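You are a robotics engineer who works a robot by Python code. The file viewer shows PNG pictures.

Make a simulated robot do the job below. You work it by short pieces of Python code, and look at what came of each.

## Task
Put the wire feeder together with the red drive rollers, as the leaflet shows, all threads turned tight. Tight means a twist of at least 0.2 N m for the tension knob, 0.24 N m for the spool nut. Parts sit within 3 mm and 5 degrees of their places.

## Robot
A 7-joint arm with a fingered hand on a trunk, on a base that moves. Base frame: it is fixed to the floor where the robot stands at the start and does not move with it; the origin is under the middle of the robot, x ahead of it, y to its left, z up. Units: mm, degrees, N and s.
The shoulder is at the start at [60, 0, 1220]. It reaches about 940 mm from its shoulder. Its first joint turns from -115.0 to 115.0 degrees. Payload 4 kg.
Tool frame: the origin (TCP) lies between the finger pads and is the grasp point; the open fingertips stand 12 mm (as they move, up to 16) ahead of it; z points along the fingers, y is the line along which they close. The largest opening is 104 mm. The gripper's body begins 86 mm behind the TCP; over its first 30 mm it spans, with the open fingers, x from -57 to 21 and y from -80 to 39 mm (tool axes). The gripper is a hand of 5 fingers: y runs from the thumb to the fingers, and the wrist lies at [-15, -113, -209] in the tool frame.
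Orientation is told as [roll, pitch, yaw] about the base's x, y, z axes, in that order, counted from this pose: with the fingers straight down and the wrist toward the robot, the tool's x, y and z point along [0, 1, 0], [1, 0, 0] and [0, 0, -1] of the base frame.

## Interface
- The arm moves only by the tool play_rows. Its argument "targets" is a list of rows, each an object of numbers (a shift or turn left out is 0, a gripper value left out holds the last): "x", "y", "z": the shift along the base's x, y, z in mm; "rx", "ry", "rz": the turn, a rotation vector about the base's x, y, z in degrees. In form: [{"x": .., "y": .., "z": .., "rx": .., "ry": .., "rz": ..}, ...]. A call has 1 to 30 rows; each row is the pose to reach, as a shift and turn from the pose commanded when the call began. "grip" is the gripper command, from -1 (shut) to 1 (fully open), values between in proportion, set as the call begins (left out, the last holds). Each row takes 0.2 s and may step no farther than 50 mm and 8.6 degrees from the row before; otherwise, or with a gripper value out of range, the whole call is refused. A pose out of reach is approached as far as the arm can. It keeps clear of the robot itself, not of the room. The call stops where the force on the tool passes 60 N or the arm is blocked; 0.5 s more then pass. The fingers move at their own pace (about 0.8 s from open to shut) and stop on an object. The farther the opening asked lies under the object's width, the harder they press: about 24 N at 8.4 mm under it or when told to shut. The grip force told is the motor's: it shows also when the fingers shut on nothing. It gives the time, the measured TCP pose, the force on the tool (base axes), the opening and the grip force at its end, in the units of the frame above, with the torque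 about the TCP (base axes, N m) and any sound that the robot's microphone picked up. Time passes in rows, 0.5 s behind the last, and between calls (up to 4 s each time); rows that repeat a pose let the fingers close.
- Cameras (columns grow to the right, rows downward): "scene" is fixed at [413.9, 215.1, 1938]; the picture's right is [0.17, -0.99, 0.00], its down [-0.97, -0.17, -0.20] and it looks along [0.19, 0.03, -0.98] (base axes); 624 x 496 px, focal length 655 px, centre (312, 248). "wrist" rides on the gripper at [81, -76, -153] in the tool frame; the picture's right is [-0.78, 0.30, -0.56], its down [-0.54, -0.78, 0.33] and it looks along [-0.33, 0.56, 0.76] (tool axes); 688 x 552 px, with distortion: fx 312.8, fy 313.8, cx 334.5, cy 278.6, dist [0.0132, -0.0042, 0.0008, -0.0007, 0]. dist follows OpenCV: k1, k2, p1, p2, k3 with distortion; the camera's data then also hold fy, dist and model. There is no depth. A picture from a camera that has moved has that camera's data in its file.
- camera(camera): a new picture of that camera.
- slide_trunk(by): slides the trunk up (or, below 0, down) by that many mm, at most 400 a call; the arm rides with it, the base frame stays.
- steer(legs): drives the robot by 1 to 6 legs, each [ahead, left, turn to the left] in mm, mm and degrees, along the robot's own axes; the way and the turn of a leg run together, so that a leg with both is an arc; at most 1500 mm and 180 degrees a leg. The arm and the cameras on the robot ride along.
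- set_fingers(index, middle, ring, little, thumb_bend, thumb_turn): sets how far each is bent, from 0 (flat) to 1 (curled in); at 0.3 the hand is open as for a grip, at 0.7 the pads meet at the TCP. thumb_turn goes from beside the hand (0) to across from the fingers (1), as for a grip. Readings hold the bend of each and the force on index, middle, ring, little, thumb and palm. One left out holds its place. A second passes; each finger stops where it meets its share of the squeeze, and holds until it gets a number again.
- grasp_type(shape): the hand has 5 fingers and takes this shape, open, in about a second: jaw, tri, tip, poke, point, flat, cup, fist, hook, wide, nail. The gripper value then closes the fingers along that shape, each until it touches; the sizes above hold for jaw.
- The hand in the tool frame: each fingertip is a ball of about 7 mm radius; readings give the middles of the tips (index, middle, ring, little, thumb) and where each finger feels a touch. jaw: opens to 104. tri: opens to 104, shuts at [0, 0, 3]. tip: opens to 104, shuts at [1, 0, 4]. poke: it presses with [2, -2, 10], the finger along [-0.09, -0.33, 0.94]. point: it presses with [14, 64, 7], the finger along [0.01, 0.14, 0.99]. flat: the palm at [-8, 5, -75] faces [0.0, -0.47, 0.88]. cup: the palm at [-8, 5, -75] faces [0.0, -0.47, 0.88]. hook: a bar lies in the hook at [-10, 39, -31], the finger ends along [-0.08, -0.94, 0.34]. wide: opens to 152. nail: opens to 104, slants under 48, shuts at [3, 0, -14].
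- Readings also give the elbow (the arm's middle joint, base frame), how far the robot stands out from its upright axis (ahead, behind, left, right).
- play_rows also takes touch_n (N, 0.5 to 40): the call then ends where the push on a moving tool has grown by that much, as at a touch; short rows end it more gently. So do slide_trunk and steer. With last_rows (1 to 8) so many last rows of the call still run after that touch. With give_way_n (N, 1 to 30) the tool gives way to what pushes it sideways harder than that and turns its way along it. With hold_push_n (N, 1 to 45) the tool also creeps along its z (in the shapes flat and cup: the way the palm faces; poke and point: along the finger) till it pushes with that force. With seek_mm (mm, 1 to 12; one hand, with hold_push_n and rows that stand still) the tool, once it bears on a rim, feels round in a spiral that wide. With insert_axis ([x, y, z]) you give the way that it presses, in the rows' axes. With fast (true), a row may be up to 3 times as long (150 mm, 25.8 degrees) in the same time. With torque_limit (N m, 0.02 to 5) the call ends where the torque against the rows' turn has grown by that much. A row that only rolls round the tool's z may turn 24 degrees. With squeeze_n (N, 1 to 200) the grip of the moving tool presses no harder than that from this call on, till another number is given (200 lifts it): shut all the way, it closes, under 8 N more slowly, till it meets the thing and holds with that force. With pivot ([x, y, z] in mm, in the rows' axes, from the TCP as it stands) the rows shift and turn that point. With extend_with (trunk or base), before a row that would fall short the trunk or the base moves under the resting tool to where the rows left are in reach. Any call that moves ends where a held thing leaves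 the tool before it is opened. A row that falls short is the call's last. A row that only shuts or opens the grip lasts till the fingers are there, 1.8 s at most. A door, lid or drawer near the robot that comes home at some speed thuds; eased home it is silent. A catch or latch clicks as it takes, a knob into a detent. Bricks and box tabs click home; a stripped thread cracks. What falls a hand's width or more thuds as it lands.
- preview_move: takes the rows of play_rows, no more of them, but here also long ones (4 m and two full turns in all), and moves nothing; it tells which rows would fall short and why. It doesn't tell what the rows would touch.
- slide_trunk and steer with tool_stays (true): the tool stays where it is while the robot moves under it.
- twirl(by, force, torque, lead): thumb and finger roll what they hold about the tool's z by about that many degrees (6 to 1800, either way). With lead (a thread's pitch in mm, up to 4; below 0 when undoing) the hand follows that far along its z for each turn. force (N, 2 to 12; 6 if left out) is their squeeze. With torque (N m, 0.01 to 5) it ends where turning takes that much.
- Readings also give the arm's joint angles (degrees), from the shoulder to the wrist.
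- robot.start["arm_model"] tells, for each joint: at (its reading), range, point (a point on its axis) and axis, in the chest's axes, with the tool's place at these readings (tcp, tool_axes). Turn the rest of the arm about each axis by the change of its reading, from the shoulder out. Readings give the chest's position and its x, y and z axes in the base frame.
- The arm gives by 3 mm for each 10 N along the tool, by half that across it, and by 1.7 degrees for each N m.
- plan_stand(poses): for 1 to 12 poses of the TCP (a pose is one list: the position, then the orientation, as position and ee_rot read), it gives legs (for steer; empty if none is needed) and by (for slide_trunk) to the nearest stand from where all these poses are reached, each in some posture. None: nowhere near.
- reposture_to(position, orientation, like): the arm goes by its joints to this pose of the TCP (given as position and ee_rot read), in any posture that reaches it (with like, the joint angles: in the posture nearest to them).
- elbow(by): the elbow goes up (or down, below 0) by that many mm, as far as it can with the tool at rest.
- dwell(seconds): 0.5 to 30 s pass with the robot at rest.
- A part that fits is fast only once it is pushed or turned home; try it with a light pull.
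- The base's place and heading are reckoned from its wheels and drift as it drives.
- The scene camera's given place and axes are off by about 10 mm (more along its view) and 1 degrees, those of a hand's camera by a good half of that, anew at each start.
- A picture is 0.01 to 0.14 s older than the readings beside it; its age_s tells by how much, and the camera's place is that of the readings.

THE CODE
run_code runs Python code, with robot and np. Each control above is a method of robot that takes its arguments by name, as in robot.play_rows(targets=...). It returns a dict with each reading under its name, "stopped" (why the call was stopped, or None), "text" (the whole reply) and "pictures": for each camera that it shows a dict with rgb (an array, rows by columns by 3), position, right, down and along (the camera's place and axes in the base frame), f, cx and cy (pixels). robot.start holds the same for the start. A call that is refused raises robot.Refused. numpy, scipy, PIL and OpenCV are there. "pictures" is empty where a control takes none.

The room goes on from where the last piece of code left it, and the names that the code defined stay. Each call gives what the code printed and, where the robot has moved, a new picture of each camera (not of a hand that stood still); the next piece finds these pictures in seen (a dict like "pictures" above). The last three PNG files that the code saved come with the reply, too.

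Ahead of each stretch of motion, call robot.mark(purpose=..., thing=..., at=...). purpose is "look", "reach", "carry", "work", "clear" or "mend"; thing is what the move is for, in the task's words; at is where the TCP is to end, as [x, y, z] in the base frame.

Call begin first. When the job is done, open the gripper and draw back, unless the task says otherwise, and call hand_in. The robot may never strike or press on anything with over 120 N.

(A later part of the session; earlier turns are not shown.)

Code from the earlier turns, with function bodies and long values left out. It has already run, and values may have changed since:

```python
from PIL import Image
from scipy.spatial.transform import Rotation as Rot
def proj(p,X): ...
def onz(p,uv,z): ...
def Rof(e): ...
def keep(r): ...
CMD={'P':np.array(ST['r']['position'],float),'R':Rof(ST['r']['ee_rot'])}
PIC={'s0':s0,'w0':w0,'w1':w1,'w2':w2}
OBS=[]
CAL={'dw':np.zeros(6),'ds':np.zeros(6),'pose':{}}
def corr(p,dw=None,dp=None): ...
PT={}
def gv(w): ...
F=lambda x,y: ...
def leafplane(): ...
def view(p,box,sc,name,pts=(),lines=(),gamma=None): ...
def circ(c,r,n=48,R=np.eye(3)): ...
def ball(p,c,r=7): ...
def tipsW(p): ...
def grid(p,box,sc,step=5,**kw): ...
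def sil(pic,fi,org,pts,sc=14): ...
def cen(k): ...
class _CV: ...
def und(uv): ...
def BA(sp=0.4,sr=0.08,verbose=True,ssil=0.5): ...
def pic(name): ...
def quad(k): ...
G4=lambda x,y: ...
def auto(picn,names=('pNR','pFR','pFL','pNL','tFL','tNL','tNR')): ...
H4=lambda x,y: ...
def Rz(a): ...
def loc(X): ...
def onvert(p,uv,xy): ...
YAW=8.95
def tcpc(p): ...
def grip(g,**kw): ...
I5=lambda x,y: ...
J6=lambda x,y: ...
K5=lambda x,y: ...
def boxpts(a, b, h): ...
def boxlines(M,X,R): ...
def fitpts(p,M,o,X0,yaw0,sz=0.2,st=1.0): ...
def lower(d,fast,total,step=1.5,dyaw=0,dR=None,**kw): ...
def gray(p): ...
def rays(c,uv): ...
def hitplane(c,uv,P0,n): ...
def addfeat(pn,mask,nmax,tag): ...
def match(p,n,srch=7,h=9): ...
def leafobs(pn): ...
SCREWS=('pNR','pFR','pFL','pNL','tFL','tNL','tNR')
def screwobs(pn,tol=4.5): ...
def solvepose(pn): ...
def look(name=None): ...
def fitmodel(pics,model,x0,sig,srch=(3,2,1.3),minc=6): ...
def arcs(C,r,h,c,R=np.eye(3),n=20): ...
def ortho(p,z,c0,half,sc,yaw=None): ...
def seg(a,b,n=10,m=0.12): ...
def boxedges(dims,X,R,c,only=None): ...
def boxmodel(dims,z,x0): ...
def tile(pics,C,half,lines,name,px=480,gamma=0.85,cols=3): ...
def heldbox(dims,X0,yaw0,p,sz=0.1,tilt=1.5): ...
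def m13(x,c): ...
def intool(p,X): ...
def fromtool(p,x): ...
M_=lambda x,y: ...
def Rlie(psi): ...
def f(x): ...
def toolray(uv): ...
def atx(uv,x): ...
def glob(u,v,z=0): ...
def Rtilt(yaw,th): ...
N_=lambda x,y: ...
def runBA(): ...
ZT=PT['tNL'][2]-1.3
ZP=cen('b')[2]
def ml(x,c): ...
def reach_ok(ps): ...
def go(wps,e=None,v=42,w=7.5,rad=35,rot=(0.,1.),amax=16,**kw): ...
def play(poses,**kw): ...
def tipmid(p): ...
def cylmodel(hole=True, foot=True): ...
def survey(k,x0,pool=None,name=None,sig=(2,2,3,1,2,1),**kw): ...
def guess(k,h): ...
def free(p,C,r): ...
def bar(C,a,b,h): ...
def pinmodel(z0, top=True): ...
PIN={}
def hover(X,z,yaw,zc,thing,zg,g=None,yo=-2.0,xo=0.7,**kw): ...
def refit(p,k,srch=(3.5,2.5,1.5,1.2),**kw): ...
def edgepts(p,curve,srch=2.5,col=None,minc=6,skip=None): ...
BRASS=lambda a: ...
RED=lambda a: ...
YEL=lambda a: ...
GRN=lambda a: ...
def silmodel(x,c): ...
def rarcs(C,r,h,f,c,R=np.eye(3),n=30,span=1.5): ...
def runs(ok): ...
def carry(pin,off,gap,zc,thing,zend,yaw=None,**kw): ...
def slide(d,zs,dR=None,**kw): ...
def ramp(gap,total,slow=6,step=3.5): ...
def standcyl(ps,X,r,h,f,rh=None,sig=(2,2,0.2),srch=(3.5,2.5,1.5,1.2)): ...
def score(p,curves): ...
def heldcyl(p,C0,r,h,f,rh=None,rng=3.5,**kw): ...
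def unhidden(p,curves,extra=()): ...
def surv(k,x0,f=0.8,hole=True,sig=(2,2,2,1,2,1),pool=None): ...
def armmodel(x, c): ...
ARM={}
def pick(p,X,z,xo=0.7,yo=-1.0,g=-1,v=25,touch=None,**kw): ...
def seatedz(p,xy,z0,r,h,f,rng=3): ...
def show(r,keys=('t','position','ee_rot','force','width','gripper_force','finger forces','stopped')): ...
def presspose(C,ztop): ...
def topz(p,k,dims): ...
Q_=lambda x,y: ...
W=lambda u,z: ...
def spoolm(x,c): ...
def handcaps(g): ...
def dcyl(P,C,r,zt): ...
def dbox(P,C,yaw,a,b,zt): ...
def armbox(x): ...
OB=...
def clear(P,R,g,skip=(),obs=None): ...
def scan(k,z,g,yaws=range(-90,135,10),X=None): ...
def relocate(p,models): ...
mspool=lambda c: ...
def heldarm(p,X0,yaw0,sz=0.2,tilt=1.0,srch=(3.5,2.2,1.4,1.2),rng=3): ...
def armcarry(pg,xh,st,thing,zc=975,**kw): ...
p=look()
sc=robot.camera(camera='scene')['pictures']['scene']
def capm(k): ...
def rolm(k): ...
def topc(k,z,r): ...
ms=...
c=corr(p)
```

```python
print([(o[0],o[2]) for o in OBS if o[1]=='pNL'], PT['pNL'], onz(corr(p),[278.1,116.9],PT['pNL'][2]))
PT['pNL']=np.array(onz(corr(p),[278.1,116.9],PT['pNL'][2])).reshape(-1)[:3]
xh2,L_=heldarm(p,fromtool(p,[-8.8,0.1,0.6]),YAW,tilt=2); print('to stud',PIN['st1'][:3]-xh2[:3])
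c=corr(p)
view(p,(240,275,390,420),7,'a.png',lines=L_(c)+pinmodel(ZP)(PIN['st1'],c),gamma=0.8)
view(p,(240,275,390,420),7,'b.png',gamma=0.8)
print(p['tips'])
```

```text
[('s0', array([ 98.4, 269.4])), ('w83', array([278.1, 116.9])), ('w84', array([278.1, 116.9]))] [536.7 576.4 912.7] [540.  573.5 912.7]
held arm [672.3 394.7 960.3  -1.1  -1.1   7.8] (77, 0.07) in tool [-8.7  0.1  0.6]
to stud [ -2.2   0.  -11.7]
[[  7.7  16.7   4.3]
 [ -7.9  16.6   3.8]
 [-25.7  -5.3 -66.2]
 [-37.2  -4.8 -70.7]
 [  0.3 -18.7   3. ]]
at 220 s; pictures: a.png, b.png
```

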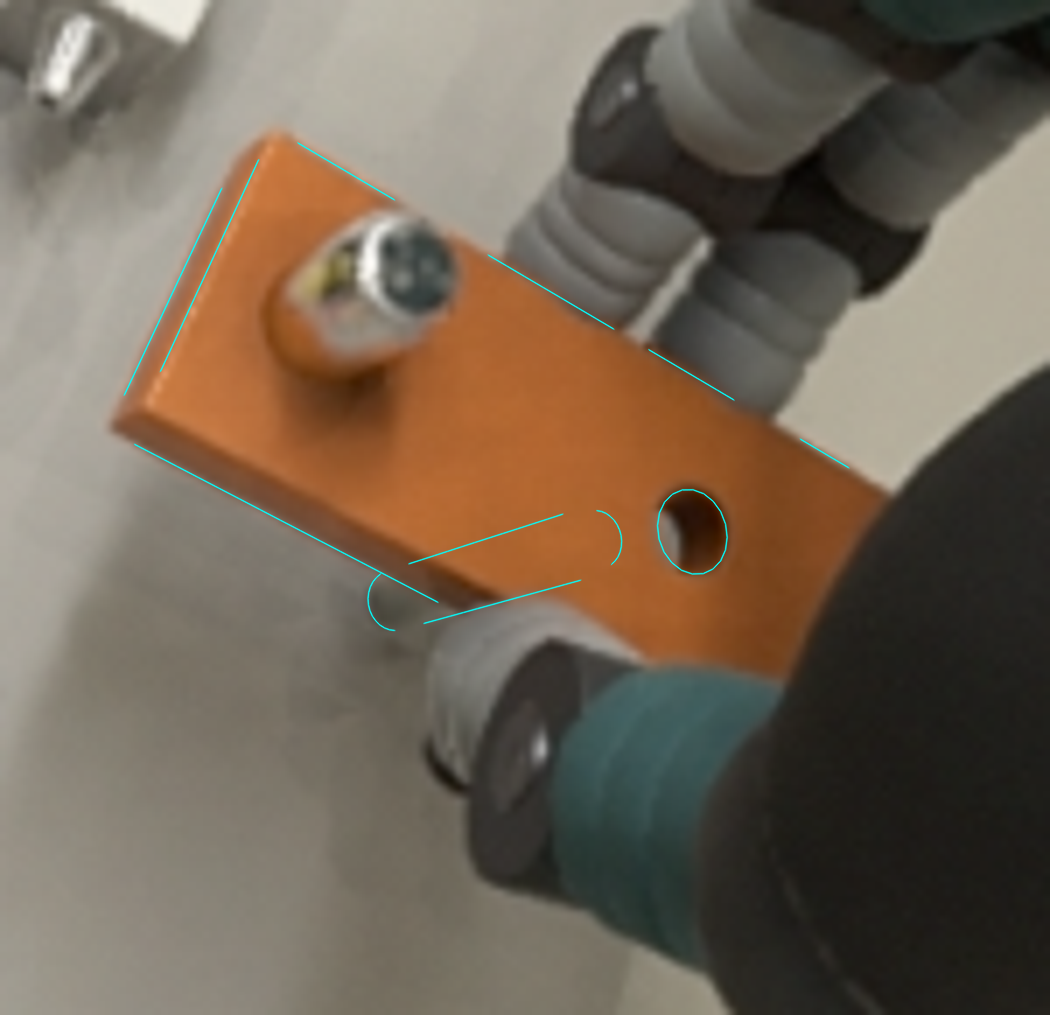

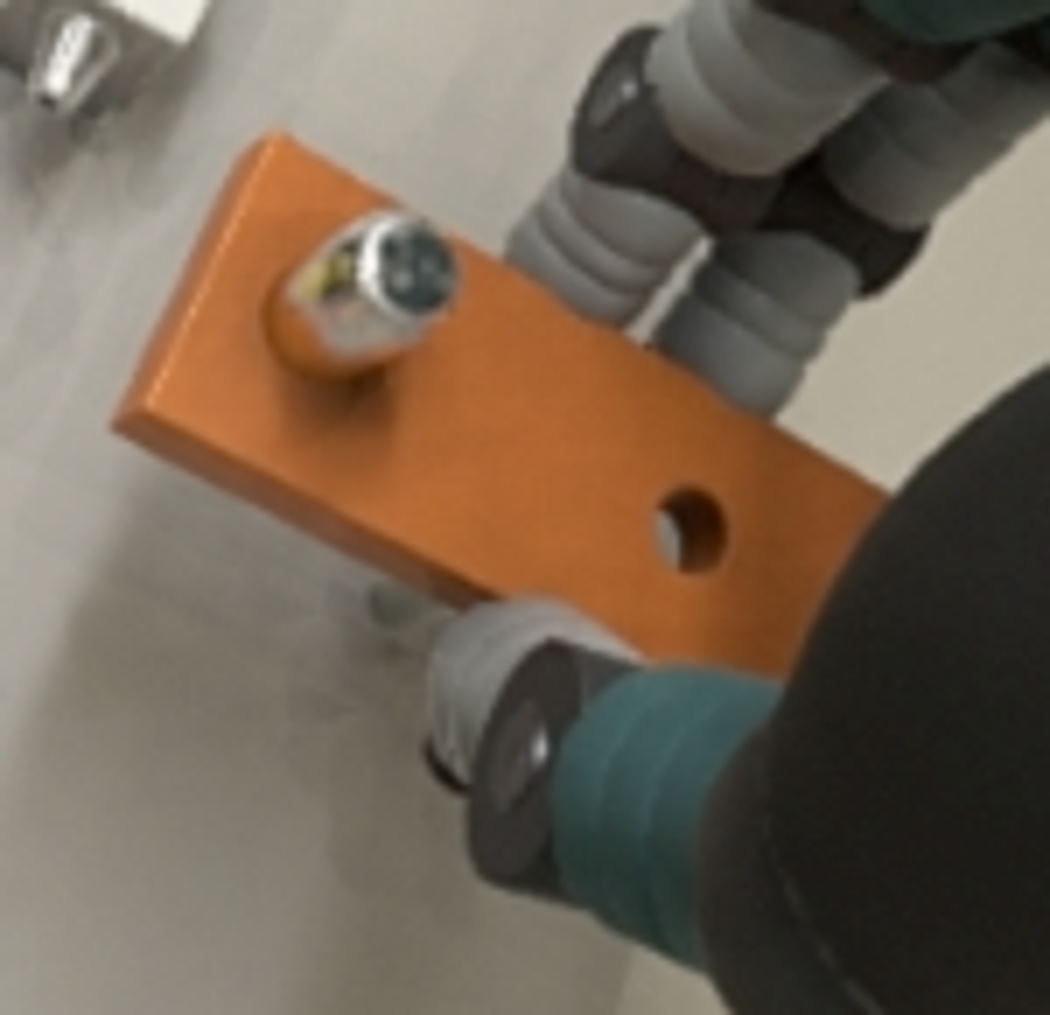

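```python
OFF=p['P']-CMD['P']; print(OFF)
robot.mark(purpose='carry',thing='orange arm',at=[661.5,393.4,ZP+13])
r=slide([-2.2,-0.17],[0.6,1.8,3.2,4.6,6,7.5,9.5,13,18,22.5,25.5,27,28.5,30,32.5,35.5,37.5,38.6],dR=Rz(1.15),touch_n=3); show(r)
p=look(); relocate(p,ms)
xh3,L_=heldarm(p,fromtool(p,[-8.7,0.1,0.6]),YAW,tilt=2,sz=1); print('to stud',PIN['st1'][:3]-xh3[:3],xh3[2]-ZP)
c=corr(p)
view(p,(240,275,390,420),7,'a.png',lines=L_(c)+pinmodel(ZP)(PIN['st1'],c),gamma=0.8)
```

```text
[ 1.7 -1.  -1.4]
{'t': 224.6, 'position': [660.1, 393.7, 923.7], 'ee_rot': [0.5, 0.0, 98.1], 'force': [1.7, 1.1, -0.4], 'width': 20.6, 'gripper_force': 12.5, 'finger forces': [5.3, 5.6, 0.0, 0.1, 10.6, 0.0], 'stopped': "stopped in row 18: the force on the tool changed by as much as was asked; the commanded pose now lies on the row's line, as far along as the tool got"}
w85 leaf 0 ['pFL', 'pNL'] rms 0.23 TCP [661.3 393.8 923.1] -cmd [ 1.5 -0.5 -0.7] ee [ 0.5  0.1 98.1]
relocated by [-0.1 -0.5  0.1] (233, 0.32) TCP [661.2 393.3 923.1]
held arm [669.8 395.1 921.5  -0.3  -1.1   9.7] (73, 0.11) in tool [-8.7  0.5  1.5]
to stud [ 0.4 -0.3 27. ] 12.16283085057671
at 225 s; pictures: scene, wrist, a.png
```

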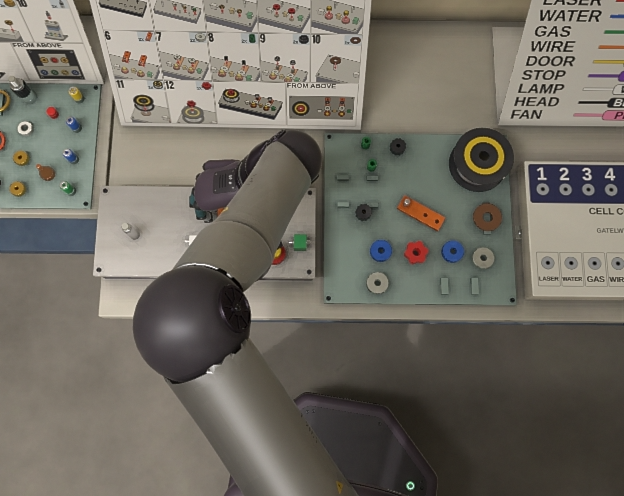

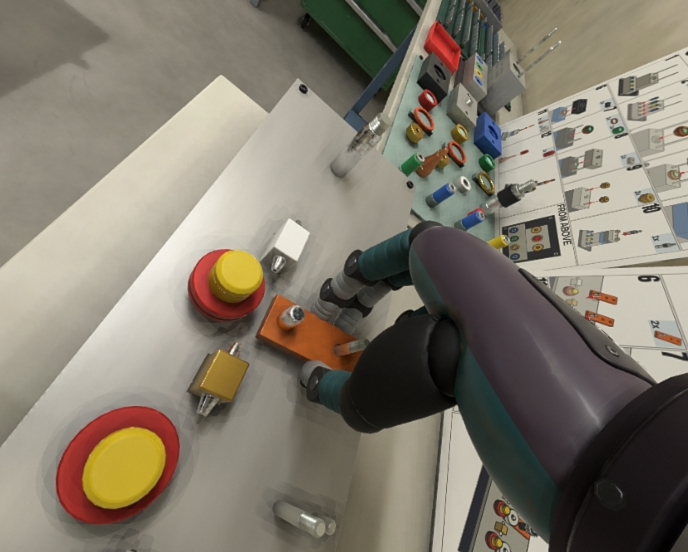

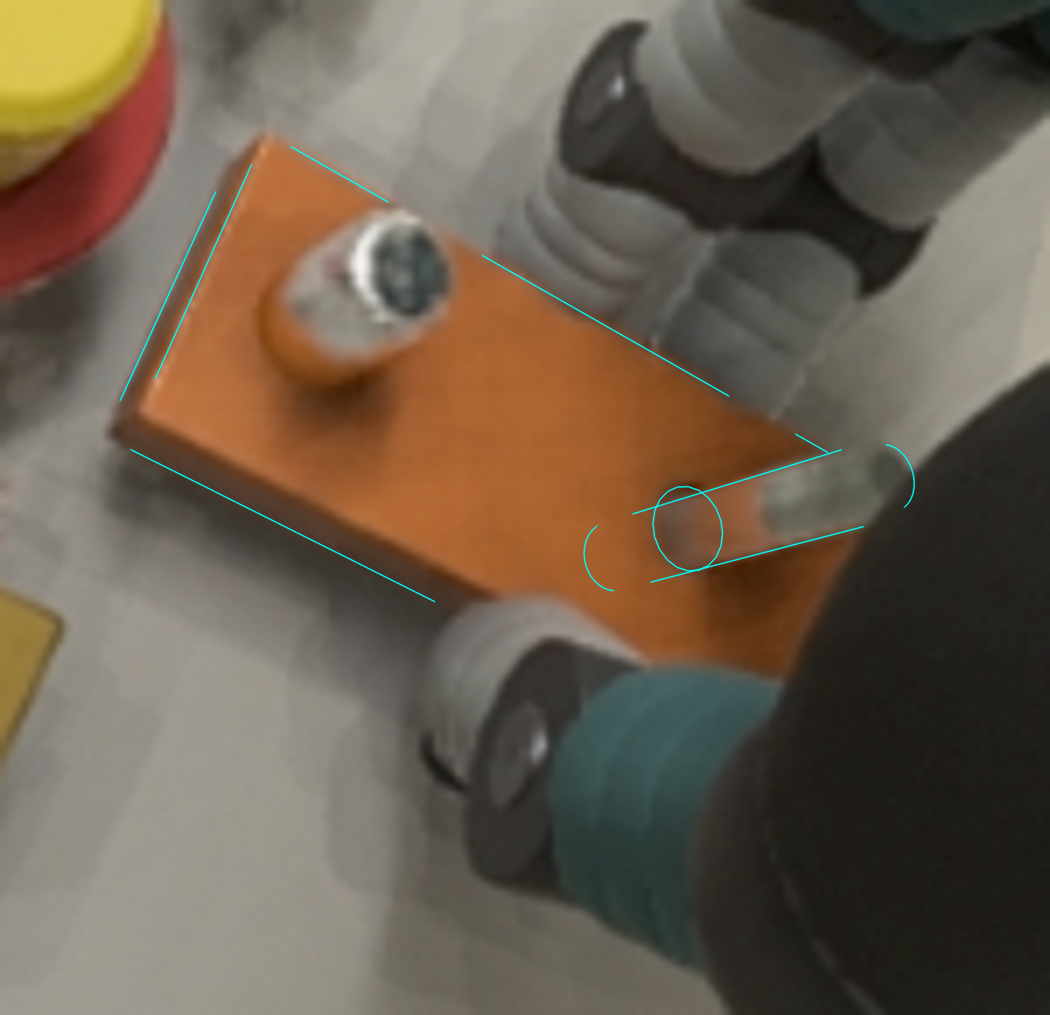

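```python
robot.mark(purpose='clear',thing='orange arm',at=[661.2,393.3,ZP+14])
r=grip(gv(38)); show(r); print(r['fingertips'])
p=look(); relocate(p,ms)
xh3,L_=heldarm(p,np.r_[PIN['st1'][:2],ZP+7.8],YAW,tilt=2,sz=2); print('to stud',PIN['st1'][:3]-xh3[:3],xh3[2]-ZP)
c=corr(p)
view(p,(240,275,390,420),7,'a.png',lines=L_(c)+pinmodel(ZP)(PIN['st1'],c),gamma=0.8)
print(OB.keys())
```

```text
{'t': 226.0, 'position': [659.6, 393.2, 923.4], 'ee_rot': [0.5, 0.0, 98.0], 'force': [-0.9, 1.4, -1.3], 'width': 38.3, 'gripper_force': 0.2, 'finger forces': [0.0, 0.0, 0.0, 0.0, 0.1, 0.1], 'stopped': None} mean force: [0.3, 0.2, -0.1]
[[7.9, 25.5, 3.7], [-8.4, 26.2, 3.9], [-24.7, -7.4, -56.6], [-37.0, -7.9, -63.3], [-0.1, -26.9, 3.0]]
w86 leaf 0 ['pFL', 'pNL'] rms 0.51 TCP [660.4 394.4 922.6] -cmd [ 0.6  0.  -1.2] ee [ 0.6  0.2 98.1]
relocated by [ 0.  -1.4  0.1] (182, 0.26) TCP [660.4 393.  922.7]
held arm [670.1 394.4 916.2   0.7   0.4  10. ] (91, 0.1) in tool [-9.9  0.   6.4]
to stud [ 0.   0.3 32.4] 6.797603101924551
dict_keys(['knob1', 'knob2', 'spr1', 'spr2', 'grey1', 'grey2', 'disc', 'star', 'blue1', 'blue2', 'spool', 'arm1', 'arm2', 'plate', 'rail1', 'rail2'])
at 226 s; pictures: scene, wrist, a.png
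```

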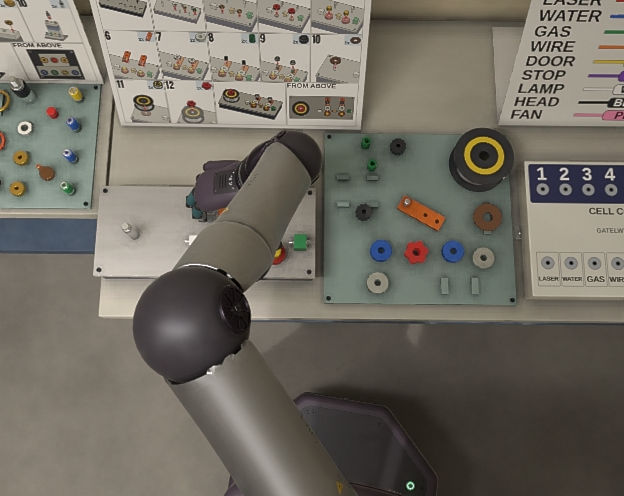

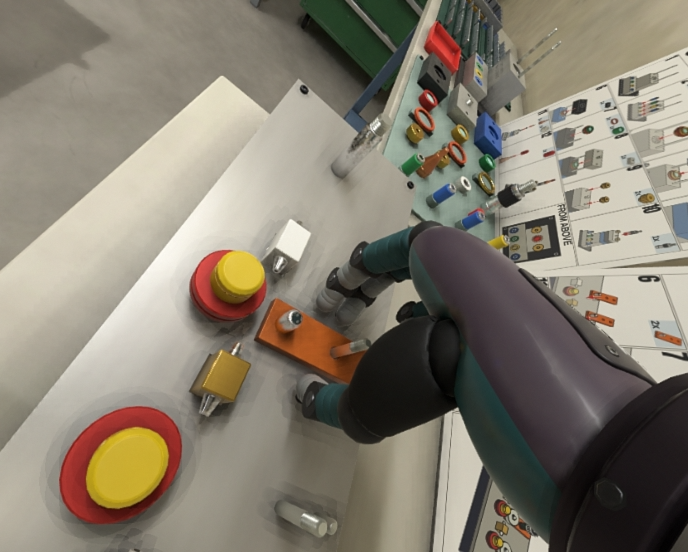

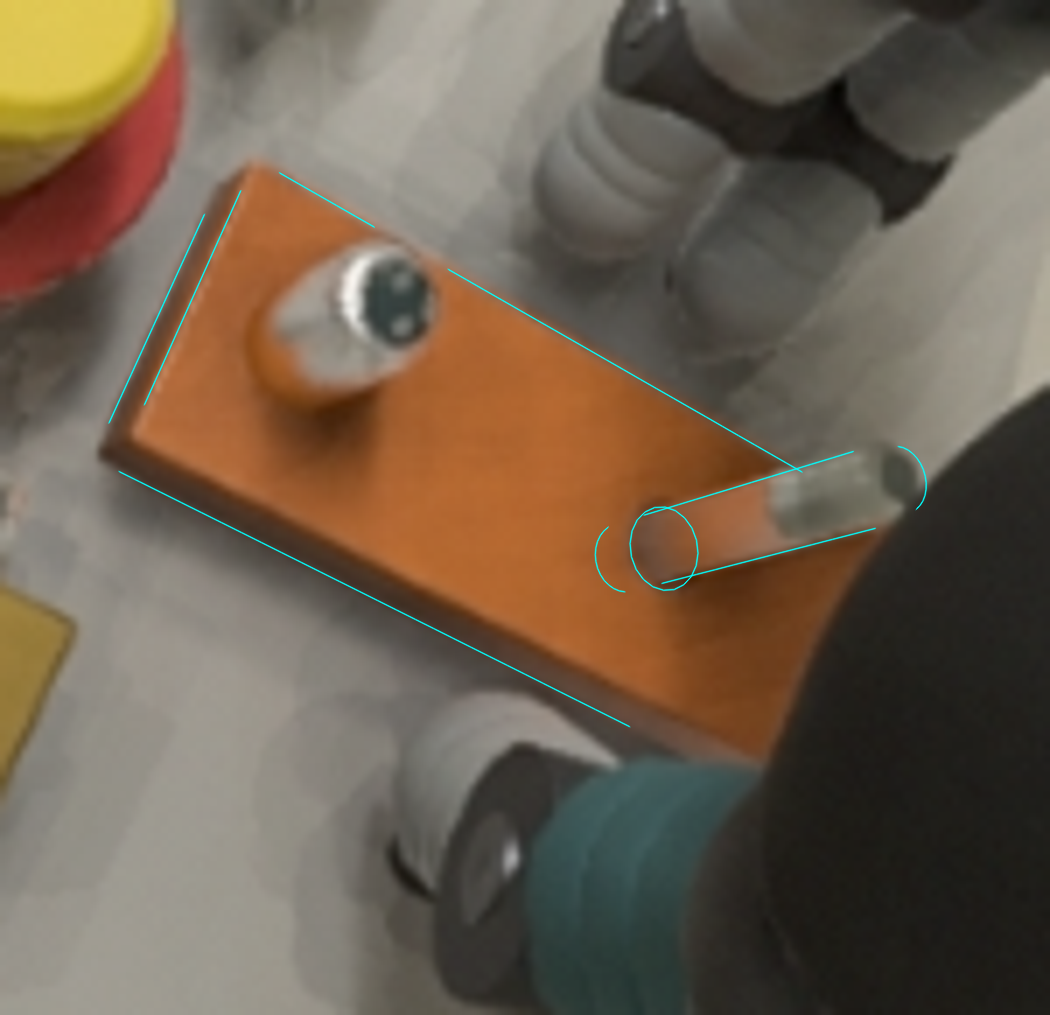

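```python
OB.pop('arm1',None)
A2=ARM['arm2']; G2=A2[:3]+Rz(A2[3])@[-30.5,0,0]
OFF=np.array([0.3,-1.0,-1.3])
print(G2,clear(np.r_[G2[:2],ZT+12.5],Rof([0,0,-21]),27,('arm2',)))
p=hover(G2,ZT+45,-21,985,'orange arm',ZT+12.5,yo=-1,xo=0)
c=corr(p)
view(p,(230,260,430,430),5,'a.png',lines=armmodel(A2,c),gamma=0.8)
```

```text
[728.1  76.9 872.6] (13.7, 'star', 'thumb')
{'t': 230.9, 'position': [728.4, 77.8, 912.8], 'ee_rot': [0.3, 0.2, -21.1], 'force': [-0.3, -0.3, 0.5], 'width': 38.3, 'gripper_force': 0.0, 'finger forces': [0.0, 0.0, 0.1, 0.0, 0.1, 0.1], 'stopped': None}
q [-33.3, 63.4, -45.7, 105.7, -52.6, -21.1, 96.9] [466.1, 291.1, 1375.1]
w87 leaf 1 ['tNR'] rms 0.08 TCP [728.2  78.5 914. ] -cmd [-0.6  0.9  1.3] ee [  0.4   0.2 -21. ]
at 231 s; pictures: scene, wrist, a.png
```

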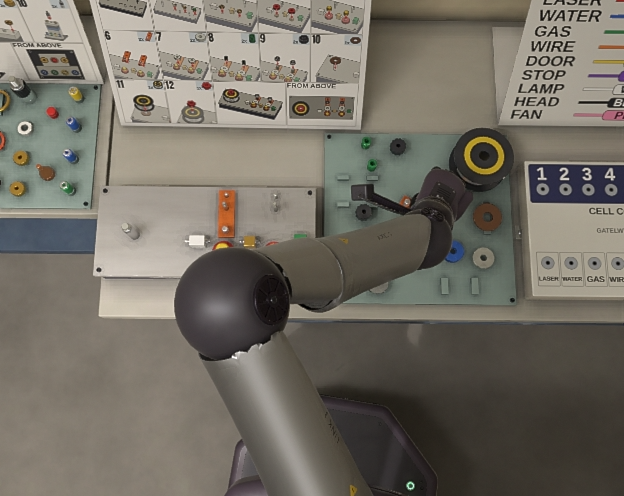

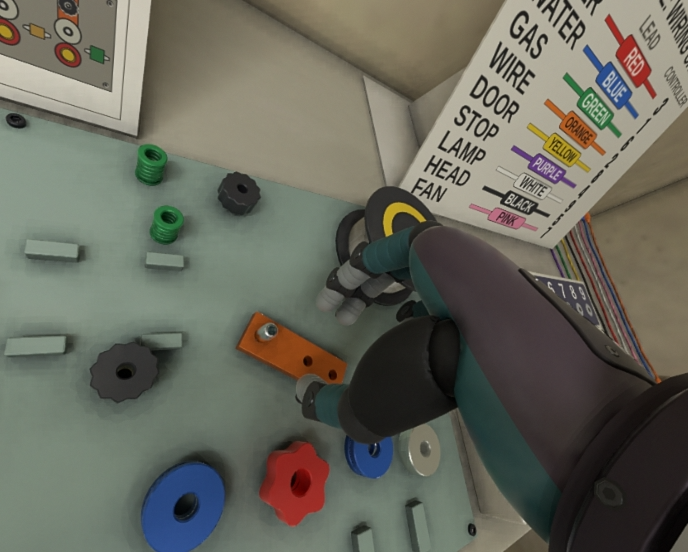

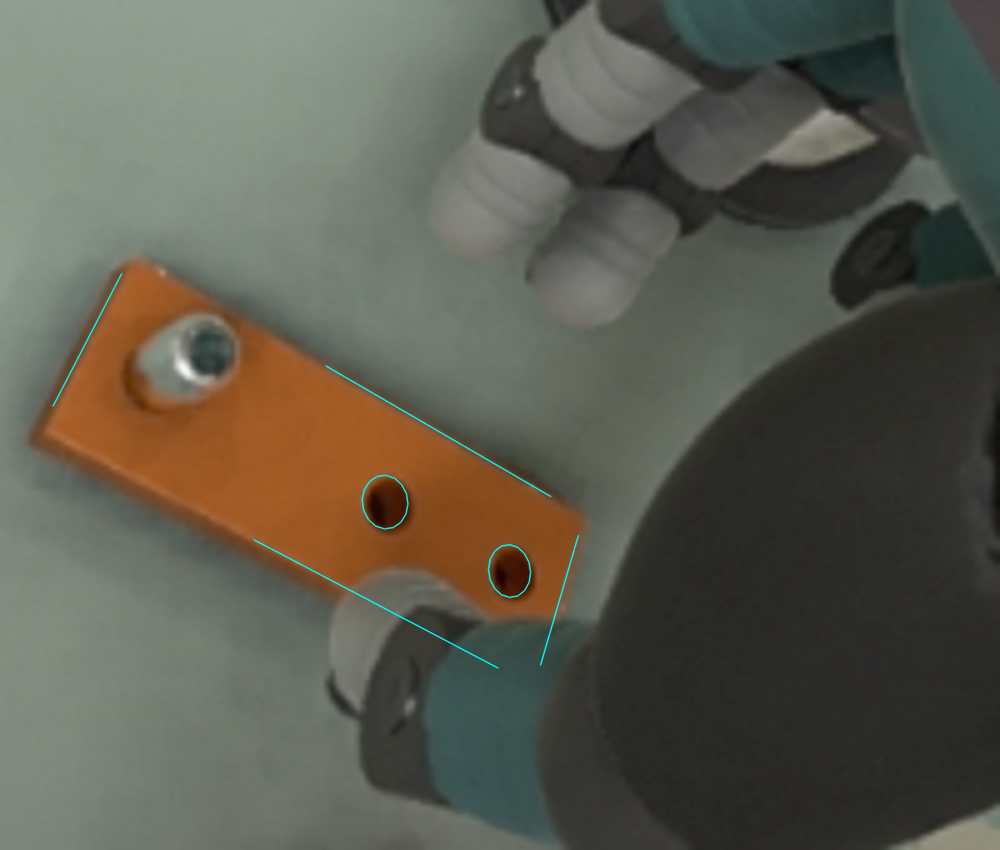

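```python
tg=np.r_[G2[:2],0]-CMD['R']@[0,-0.7,0]; d=tg[:2]-p['P'][:2]; H=p['P'][2]-0.5-(ZT+12.3); print(d,H)
r=slide(d,[5,12,19,25,H-5,H-3,H-1.8,H-0.8,H,H+0.8,H+1.6,H+2.4],touch_n=2.0); show(r); print(r['fingertips'],r.get('touch'))
p=look()
view(p,(240,275,390,420),7,'a.png',lines=armmodel(A2,corr(p)),gamma=0.8)
```

```text
[ 0.6 -1.8] 34.84227025608766
{'t': 233.9, 'position': [729.0, 76.5, 878.8], 'ee_rot': [0.4, 0.2, -21.0], 'force': [-0.1, 0.3, -0.6], 'width': 37.9, 'gripper_force': 0.2, 'finger forces': [0.1, 0.0, 0.1, 0.1, 0.0, 0.0], 'stopped': "stopped in row 11: the force on the tool changed by as much as was asked; the commanded pose now lies on the row's line, as far along as the tool got"}
[[9.1, 25.8, 4.2], [-9.3, 25.7, 4.2], [-24.7, -7.4, -56.6], [-35.8, -8.4, -62.9], [-0.1, -26.9, 3.0]] None
w88 leaf 1 [] rms 0.03 TCP [728.9  76.  877.6] -cmd [-0.4  0.2 -1.2] ee [  0.4   0.2 -21. ]
at 234 s; pictures: scene, wrist, a.png
```

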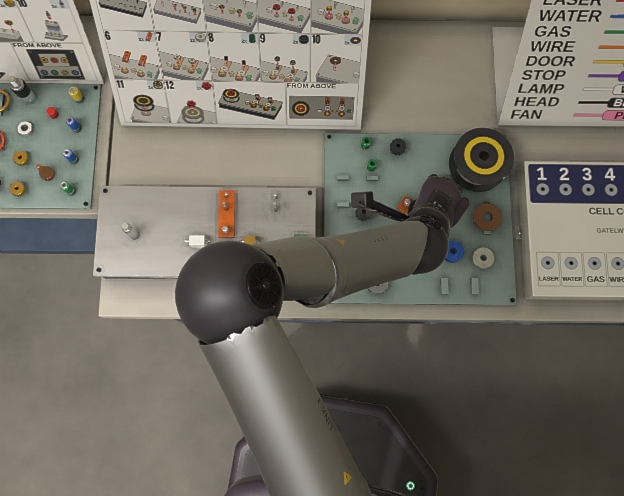

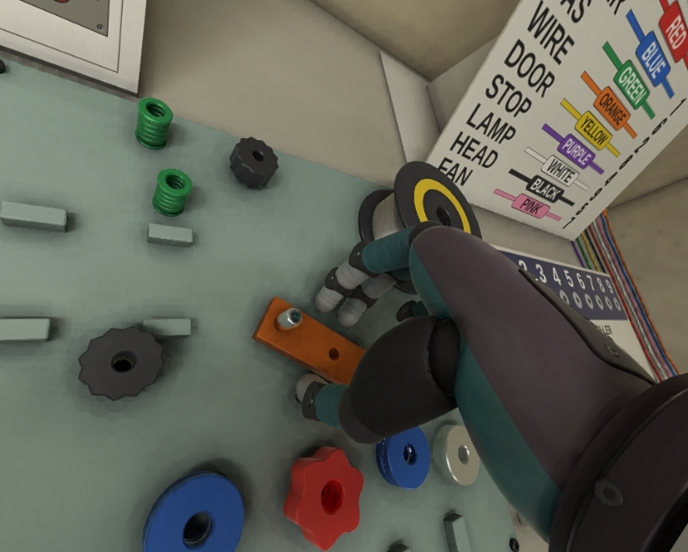

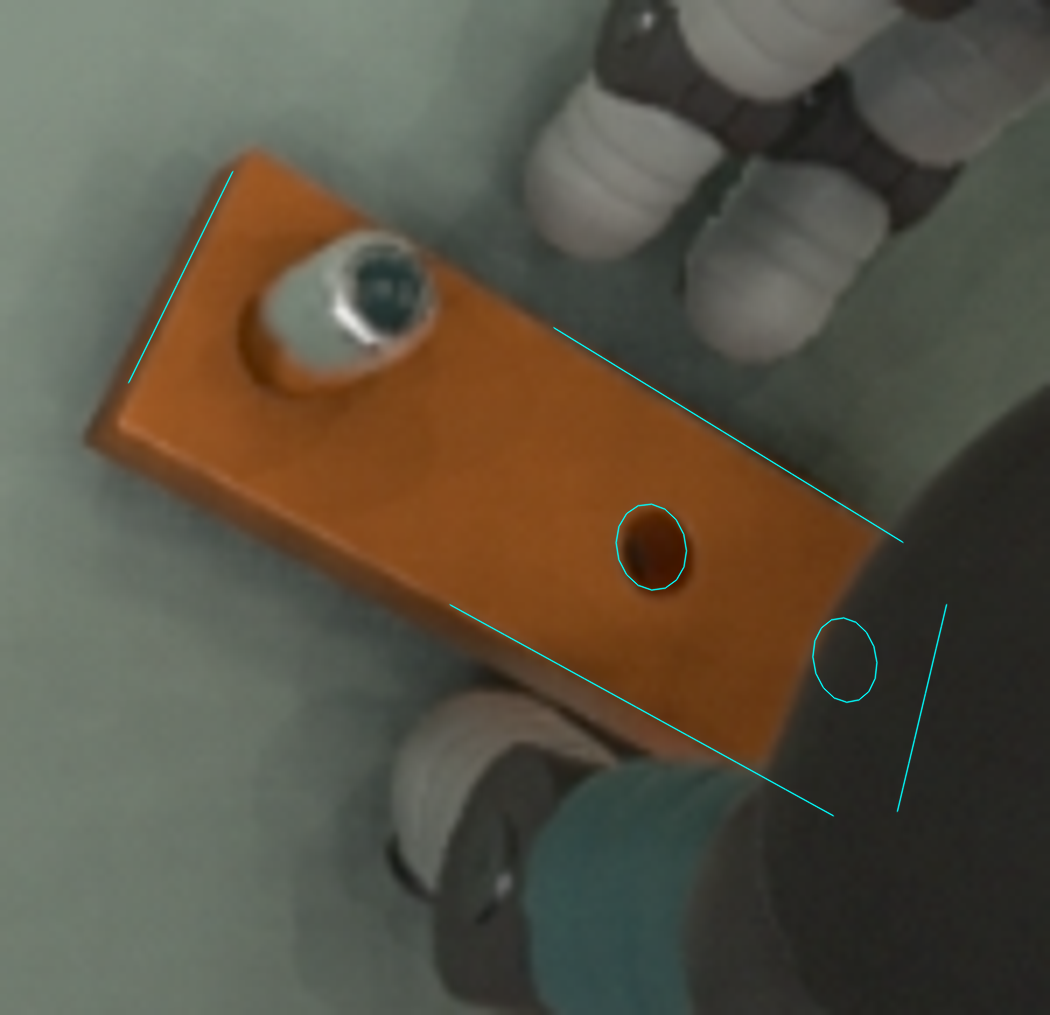

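```python
r=play([(CMD['P']-[0,0,0.8],CMD['R'])],grip=-1,squeeze_n=10); show(r); print(r['fingertips'])
r=robot.dwell(seconds=0.5) if r['gripper_force']<6 else r
keep(r); show(r); print([l for l in r['text'].split('\n') if 'touch' in l])
pg=look()
xh,L_=heldarm(pg,A2[:3]+Rz(A2[3])@[-22,0,0.6],A2[3],tilt=1.5,sz=0.5); print(xh[2]-ZT)
view(pg,(240,275,390,420),7,'a.png',lines=L_(corr(pg)),gamma=0.8)
```

```text
{'t': 235.1, 'position': [729.0, 76.3, 878.8], 'ee_rot': [0.4, 0.1, -21.0], 'force': [-0.6, 0.3, 2.0], 'width': 21.6, 'gripper_force': 9.7, 'finger forces': [5.7, 3.4, 0.0, 0.0, 8.1, 0.0], 'stopped': None}
[[9.1, 16.1, 4.7], [-8.9, 16.0, 4.2], [-25.0, -6.8, -59.1], [-36.4, -8.1, -63.9], [-0.2, -20.5, 3.1]]
{'t': 235.1, 'position': [729.0, 76.3, 878.8], 'ee_rot': [0.4, 0.1, -21.0], 'force': [-0.6, 0.3, 2.0], 'width': 21.6, 'gripper_force': 9.7, 'finger forces': [5.7, 3.4, 0.0, 0.0, 8.1, 0.0], 'stopped': None}
['touch: [[8.0, 12.8, 5.3], [-9.0, 11.3, 4.1], -, -, [0.0, -15.4, 3.9]]']
w89 leaf 1 [] rms 0.00 TCP [729.1  75.6 877.6] -cmd [-0.2 -0.1 -0.4] ee [  0.4   0.2 -21.1]
held arm [ 724.8   68.3  873.1   -0.    -0.4 -110.9] (74, 0.11) in tool [-8.5 -1.4  4.5]
6.691566690719469
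at 235 s; pictures: scene, wrist, a.png
```

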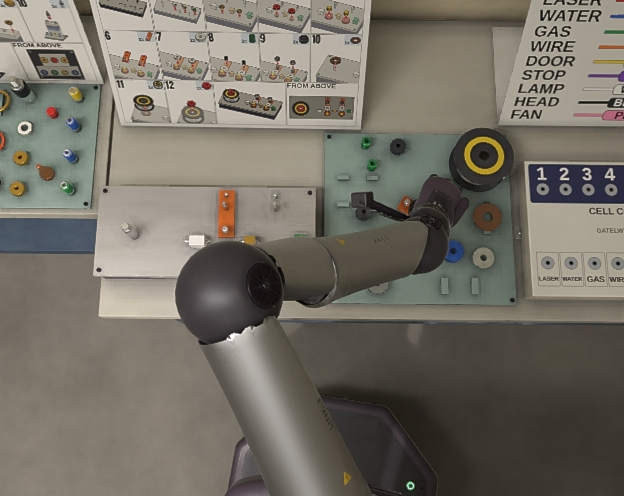

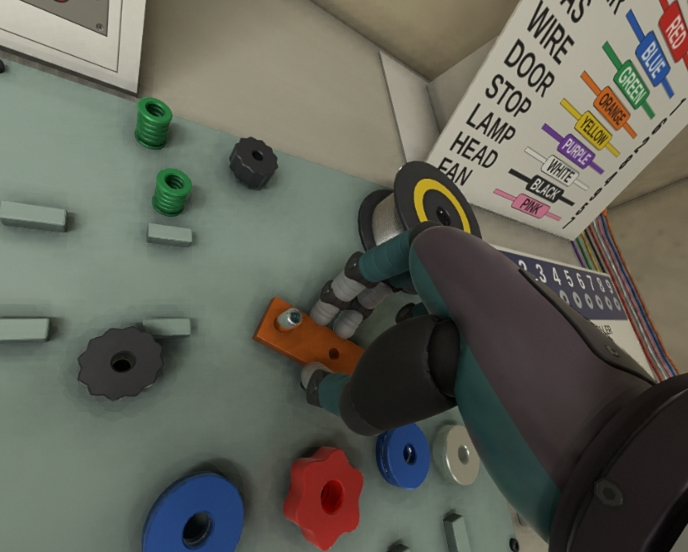

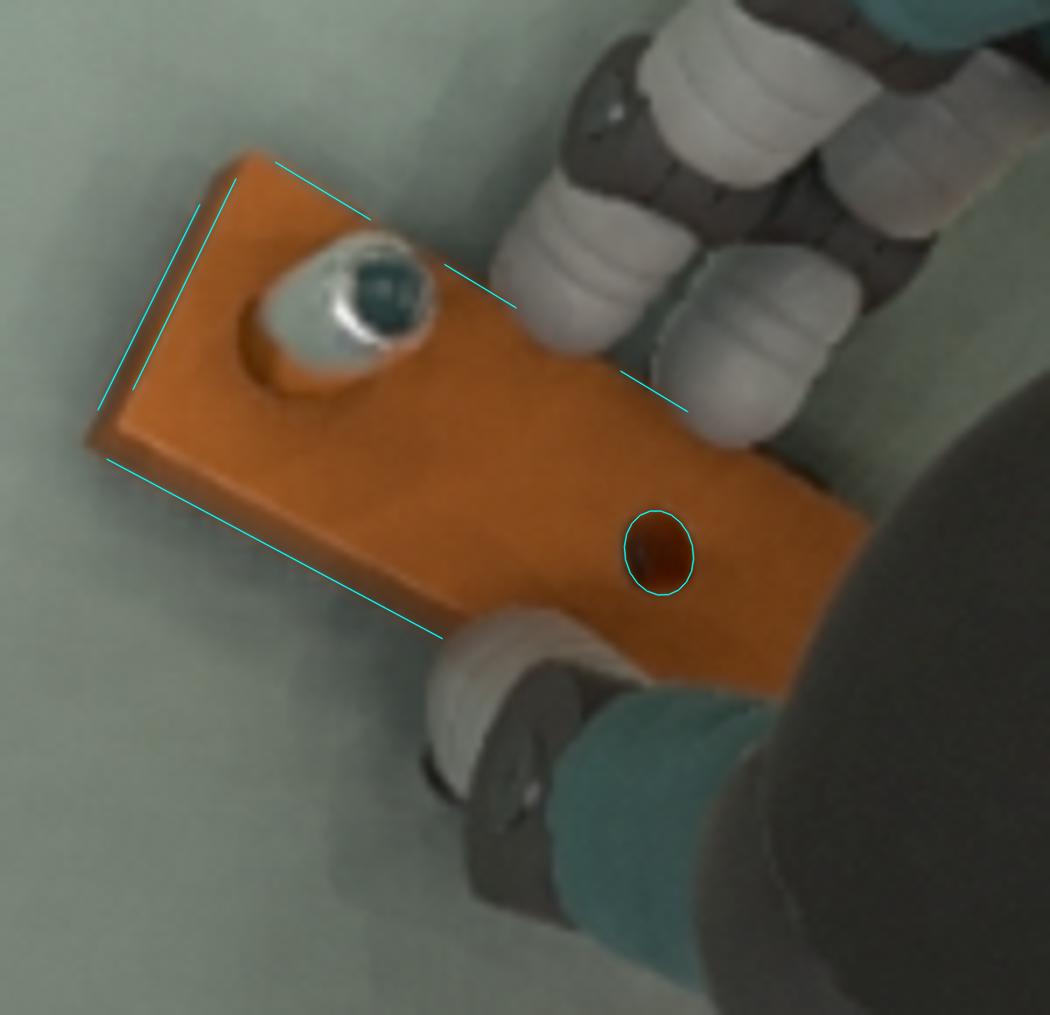

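```python
off2=intool(pg,xh)
robot.mark(purpose='carry',thing='orange arm',at=[673.8,314.6,ZP+13])
r=slide([0,0],[-2,-6,-12]); show(r); print(r['fingertips'],[l for l in r['text'].split('\n') if 'touch' in l])
pg=look()
xh,L_=heldarm(pg,fromtool(pg,off2),A2[3],tilt=3,sz=0.5); print(xh[2]-ZT)
view(pg,(240,275,390,420),7,'a.png',lines=L_(corr(pg)),gamma=0.8)
```

```text
{'t': 236.4, 'position': [729.5, 75.2, 888.1], 'ee_rot': [0.4, 0.2, -21.0], 'force': [1.1, -0.3, -0.7], 'width': 15.5, 'gripper_force': 9.6, 'finger forces': [3.4, 3.6, 0.0, 0.0, 8.4, 0.0], 'stopped': None}
[[8.6, 11.5, 4.0], [-9.9, 13.3, 2.8], [-25.8, -4.4, -66.7], [-37.4, -5.7, -69.6], [-0.6, -15.8, 1.5]] ['touch: [[8.4, 6.8, 4.7], [-8.9, 8.0, 3.7], -, -, [-5.6, -17.2, 10.2]]']
w90 leaf 0 [] rms 0.00 TCP [729.1  76.1 888.5] -cmd [-0.2  0.3 -1.5] ee [  0.4   0.2 -21. ]
held arm [ 721.6   69.9  883.6    9.7   -0.7 -107.3] (49, 0.18) in tool [-8.5 -4.7  4.8]
17.252242938205086
at 236 s; pictures: scene, wrist, a.png
```

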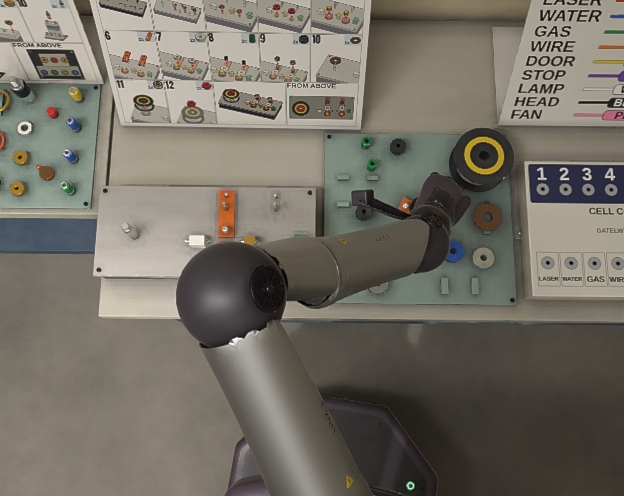

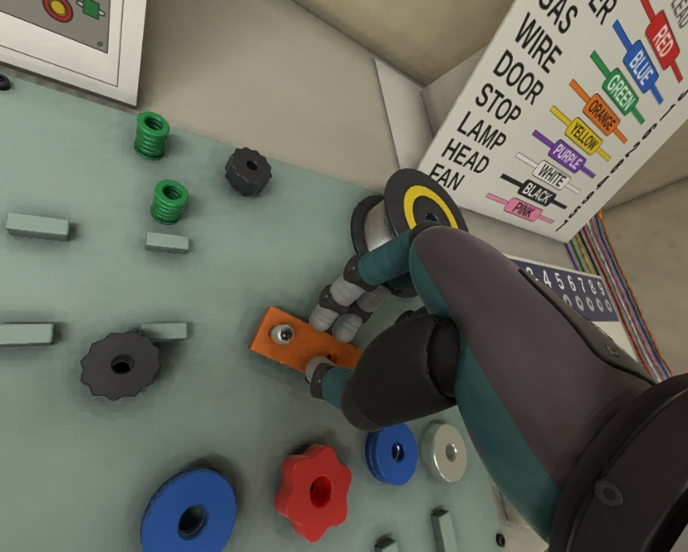

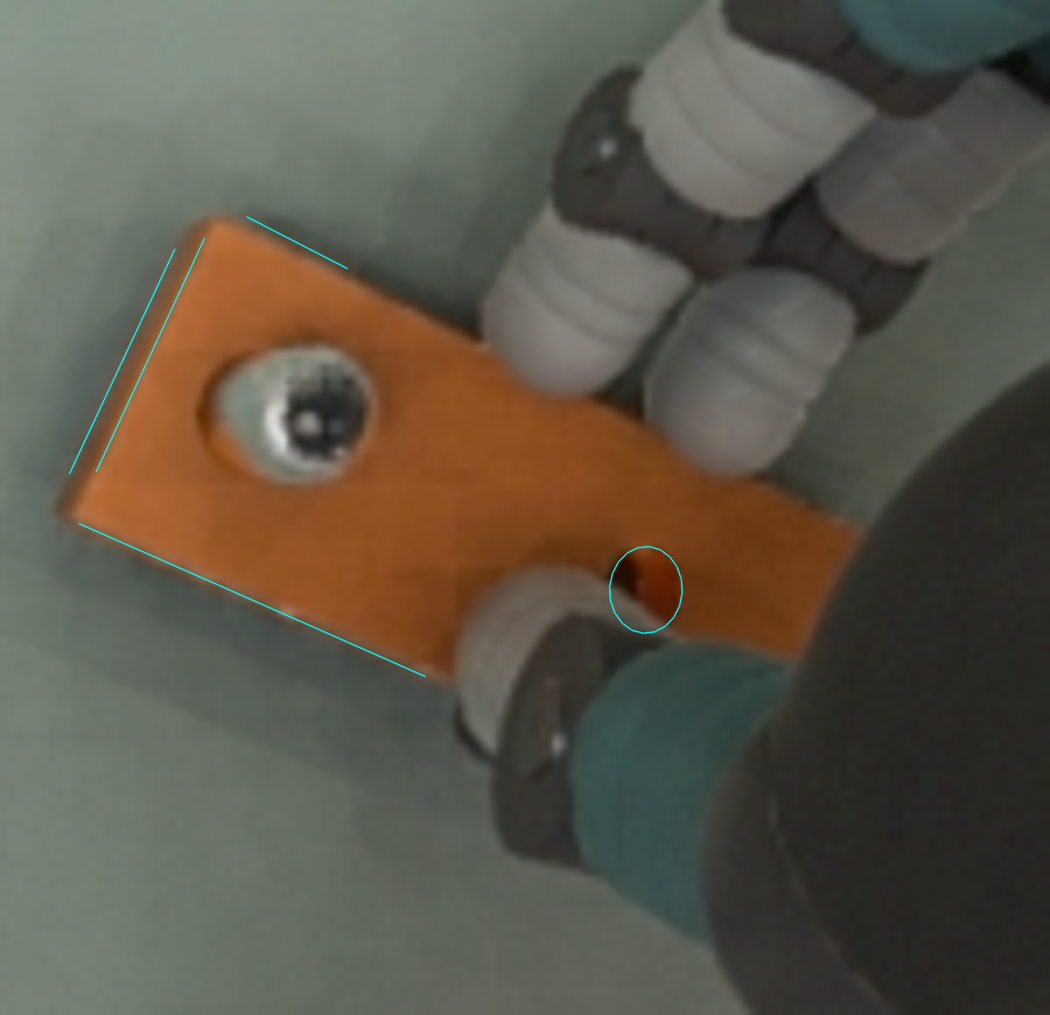

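```python
r=keep(robot.dwell(seconds=1.0)); show(r); print(r['fingertips'],[l for l in r['text'].split('\n') if 'touch' in l])
p=look()
def arm3(x,c,w=12.85,T_=7.0):
    R=Rz(x[5])@Rot.from_euler('xy',x[3:5],degrees=True).as_matrix(); T=lambda a,b,z=0:x[:3]+R@[a+22,b,z]
    top=T(-59,0,15); pin=rarcs(top,4.9,15,0.8,c,R)
    return [seg(T(-69.4,w),T(-69.4,-w),10),seg(T(-69.4,w),T(-50,w),10),seg(T(-20,w),T(-8,w),6),seg(T(-69.4,-w),T(-42,-w),12),seg(T(-69.4,w,-T_),T(-69.4,-w,-T_),10),pin[0],circ(T(-59,0),4.9,20,R),circ(T(-22,0),3.55,20,R)]
c=corr(p); x=np.r_[xh[:3],14,0,xh[5]]
view(p,(240,275,390,420),7,'a.png',lines=arm3(x,c),gamma=0.8)
d=np.abs(p['rgb'].astype(float)-pg['rgb'].astype(float)).mean(2)
Image.fromarray(np.clip(d*6,0,255).astype(np.uint8)).crop((240,275,390,420)).resize((750,725)).save('b.png')
view(PIC['w89'],(240,275,390,420),7,'c.png',lines=arm3(np.array([724.8,68.3,873.1,0,-0.4,-110.9]),corr(PIC['w89'])),gamma=0.8)
```

```text
{'t': 237.4, 'position': [729.5, 75.1, 888.2], 'ee_rot': [0.4, 0.2, -21.0], 'force': [-0.2, -0.1, -0.6], 'width': 14.6, 'gripper_force': 10.3, 'finger forces': [3.5, 3.8, 0.0, 0.0, 8.8, 0.0], 'stopped': None} mean force: [-0.01, 0.19, -0.51]
[[8.6, 11.5, 4.0], [-9.9, 13.3, 2.8], [-26.2, -3.9, -66.0], [-37.4, -5.7, -69.6], [-0.1, -16.6, 2.9]] ['touch: [[7.8, 7.0, 4.6], [-8.7, 8.2, 5.1], -, -, [-5.8, -17.3, 11.1]]']
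w91 leaf 0 [] rms 0.00 TCP [729.1  76.  888.6] -cmd [-0.2  0.3 -1.4] ee [  0.4   0.2 -21. ]
at 237 s; pictures: scene, wrist, a.png, b.png, c.png
```

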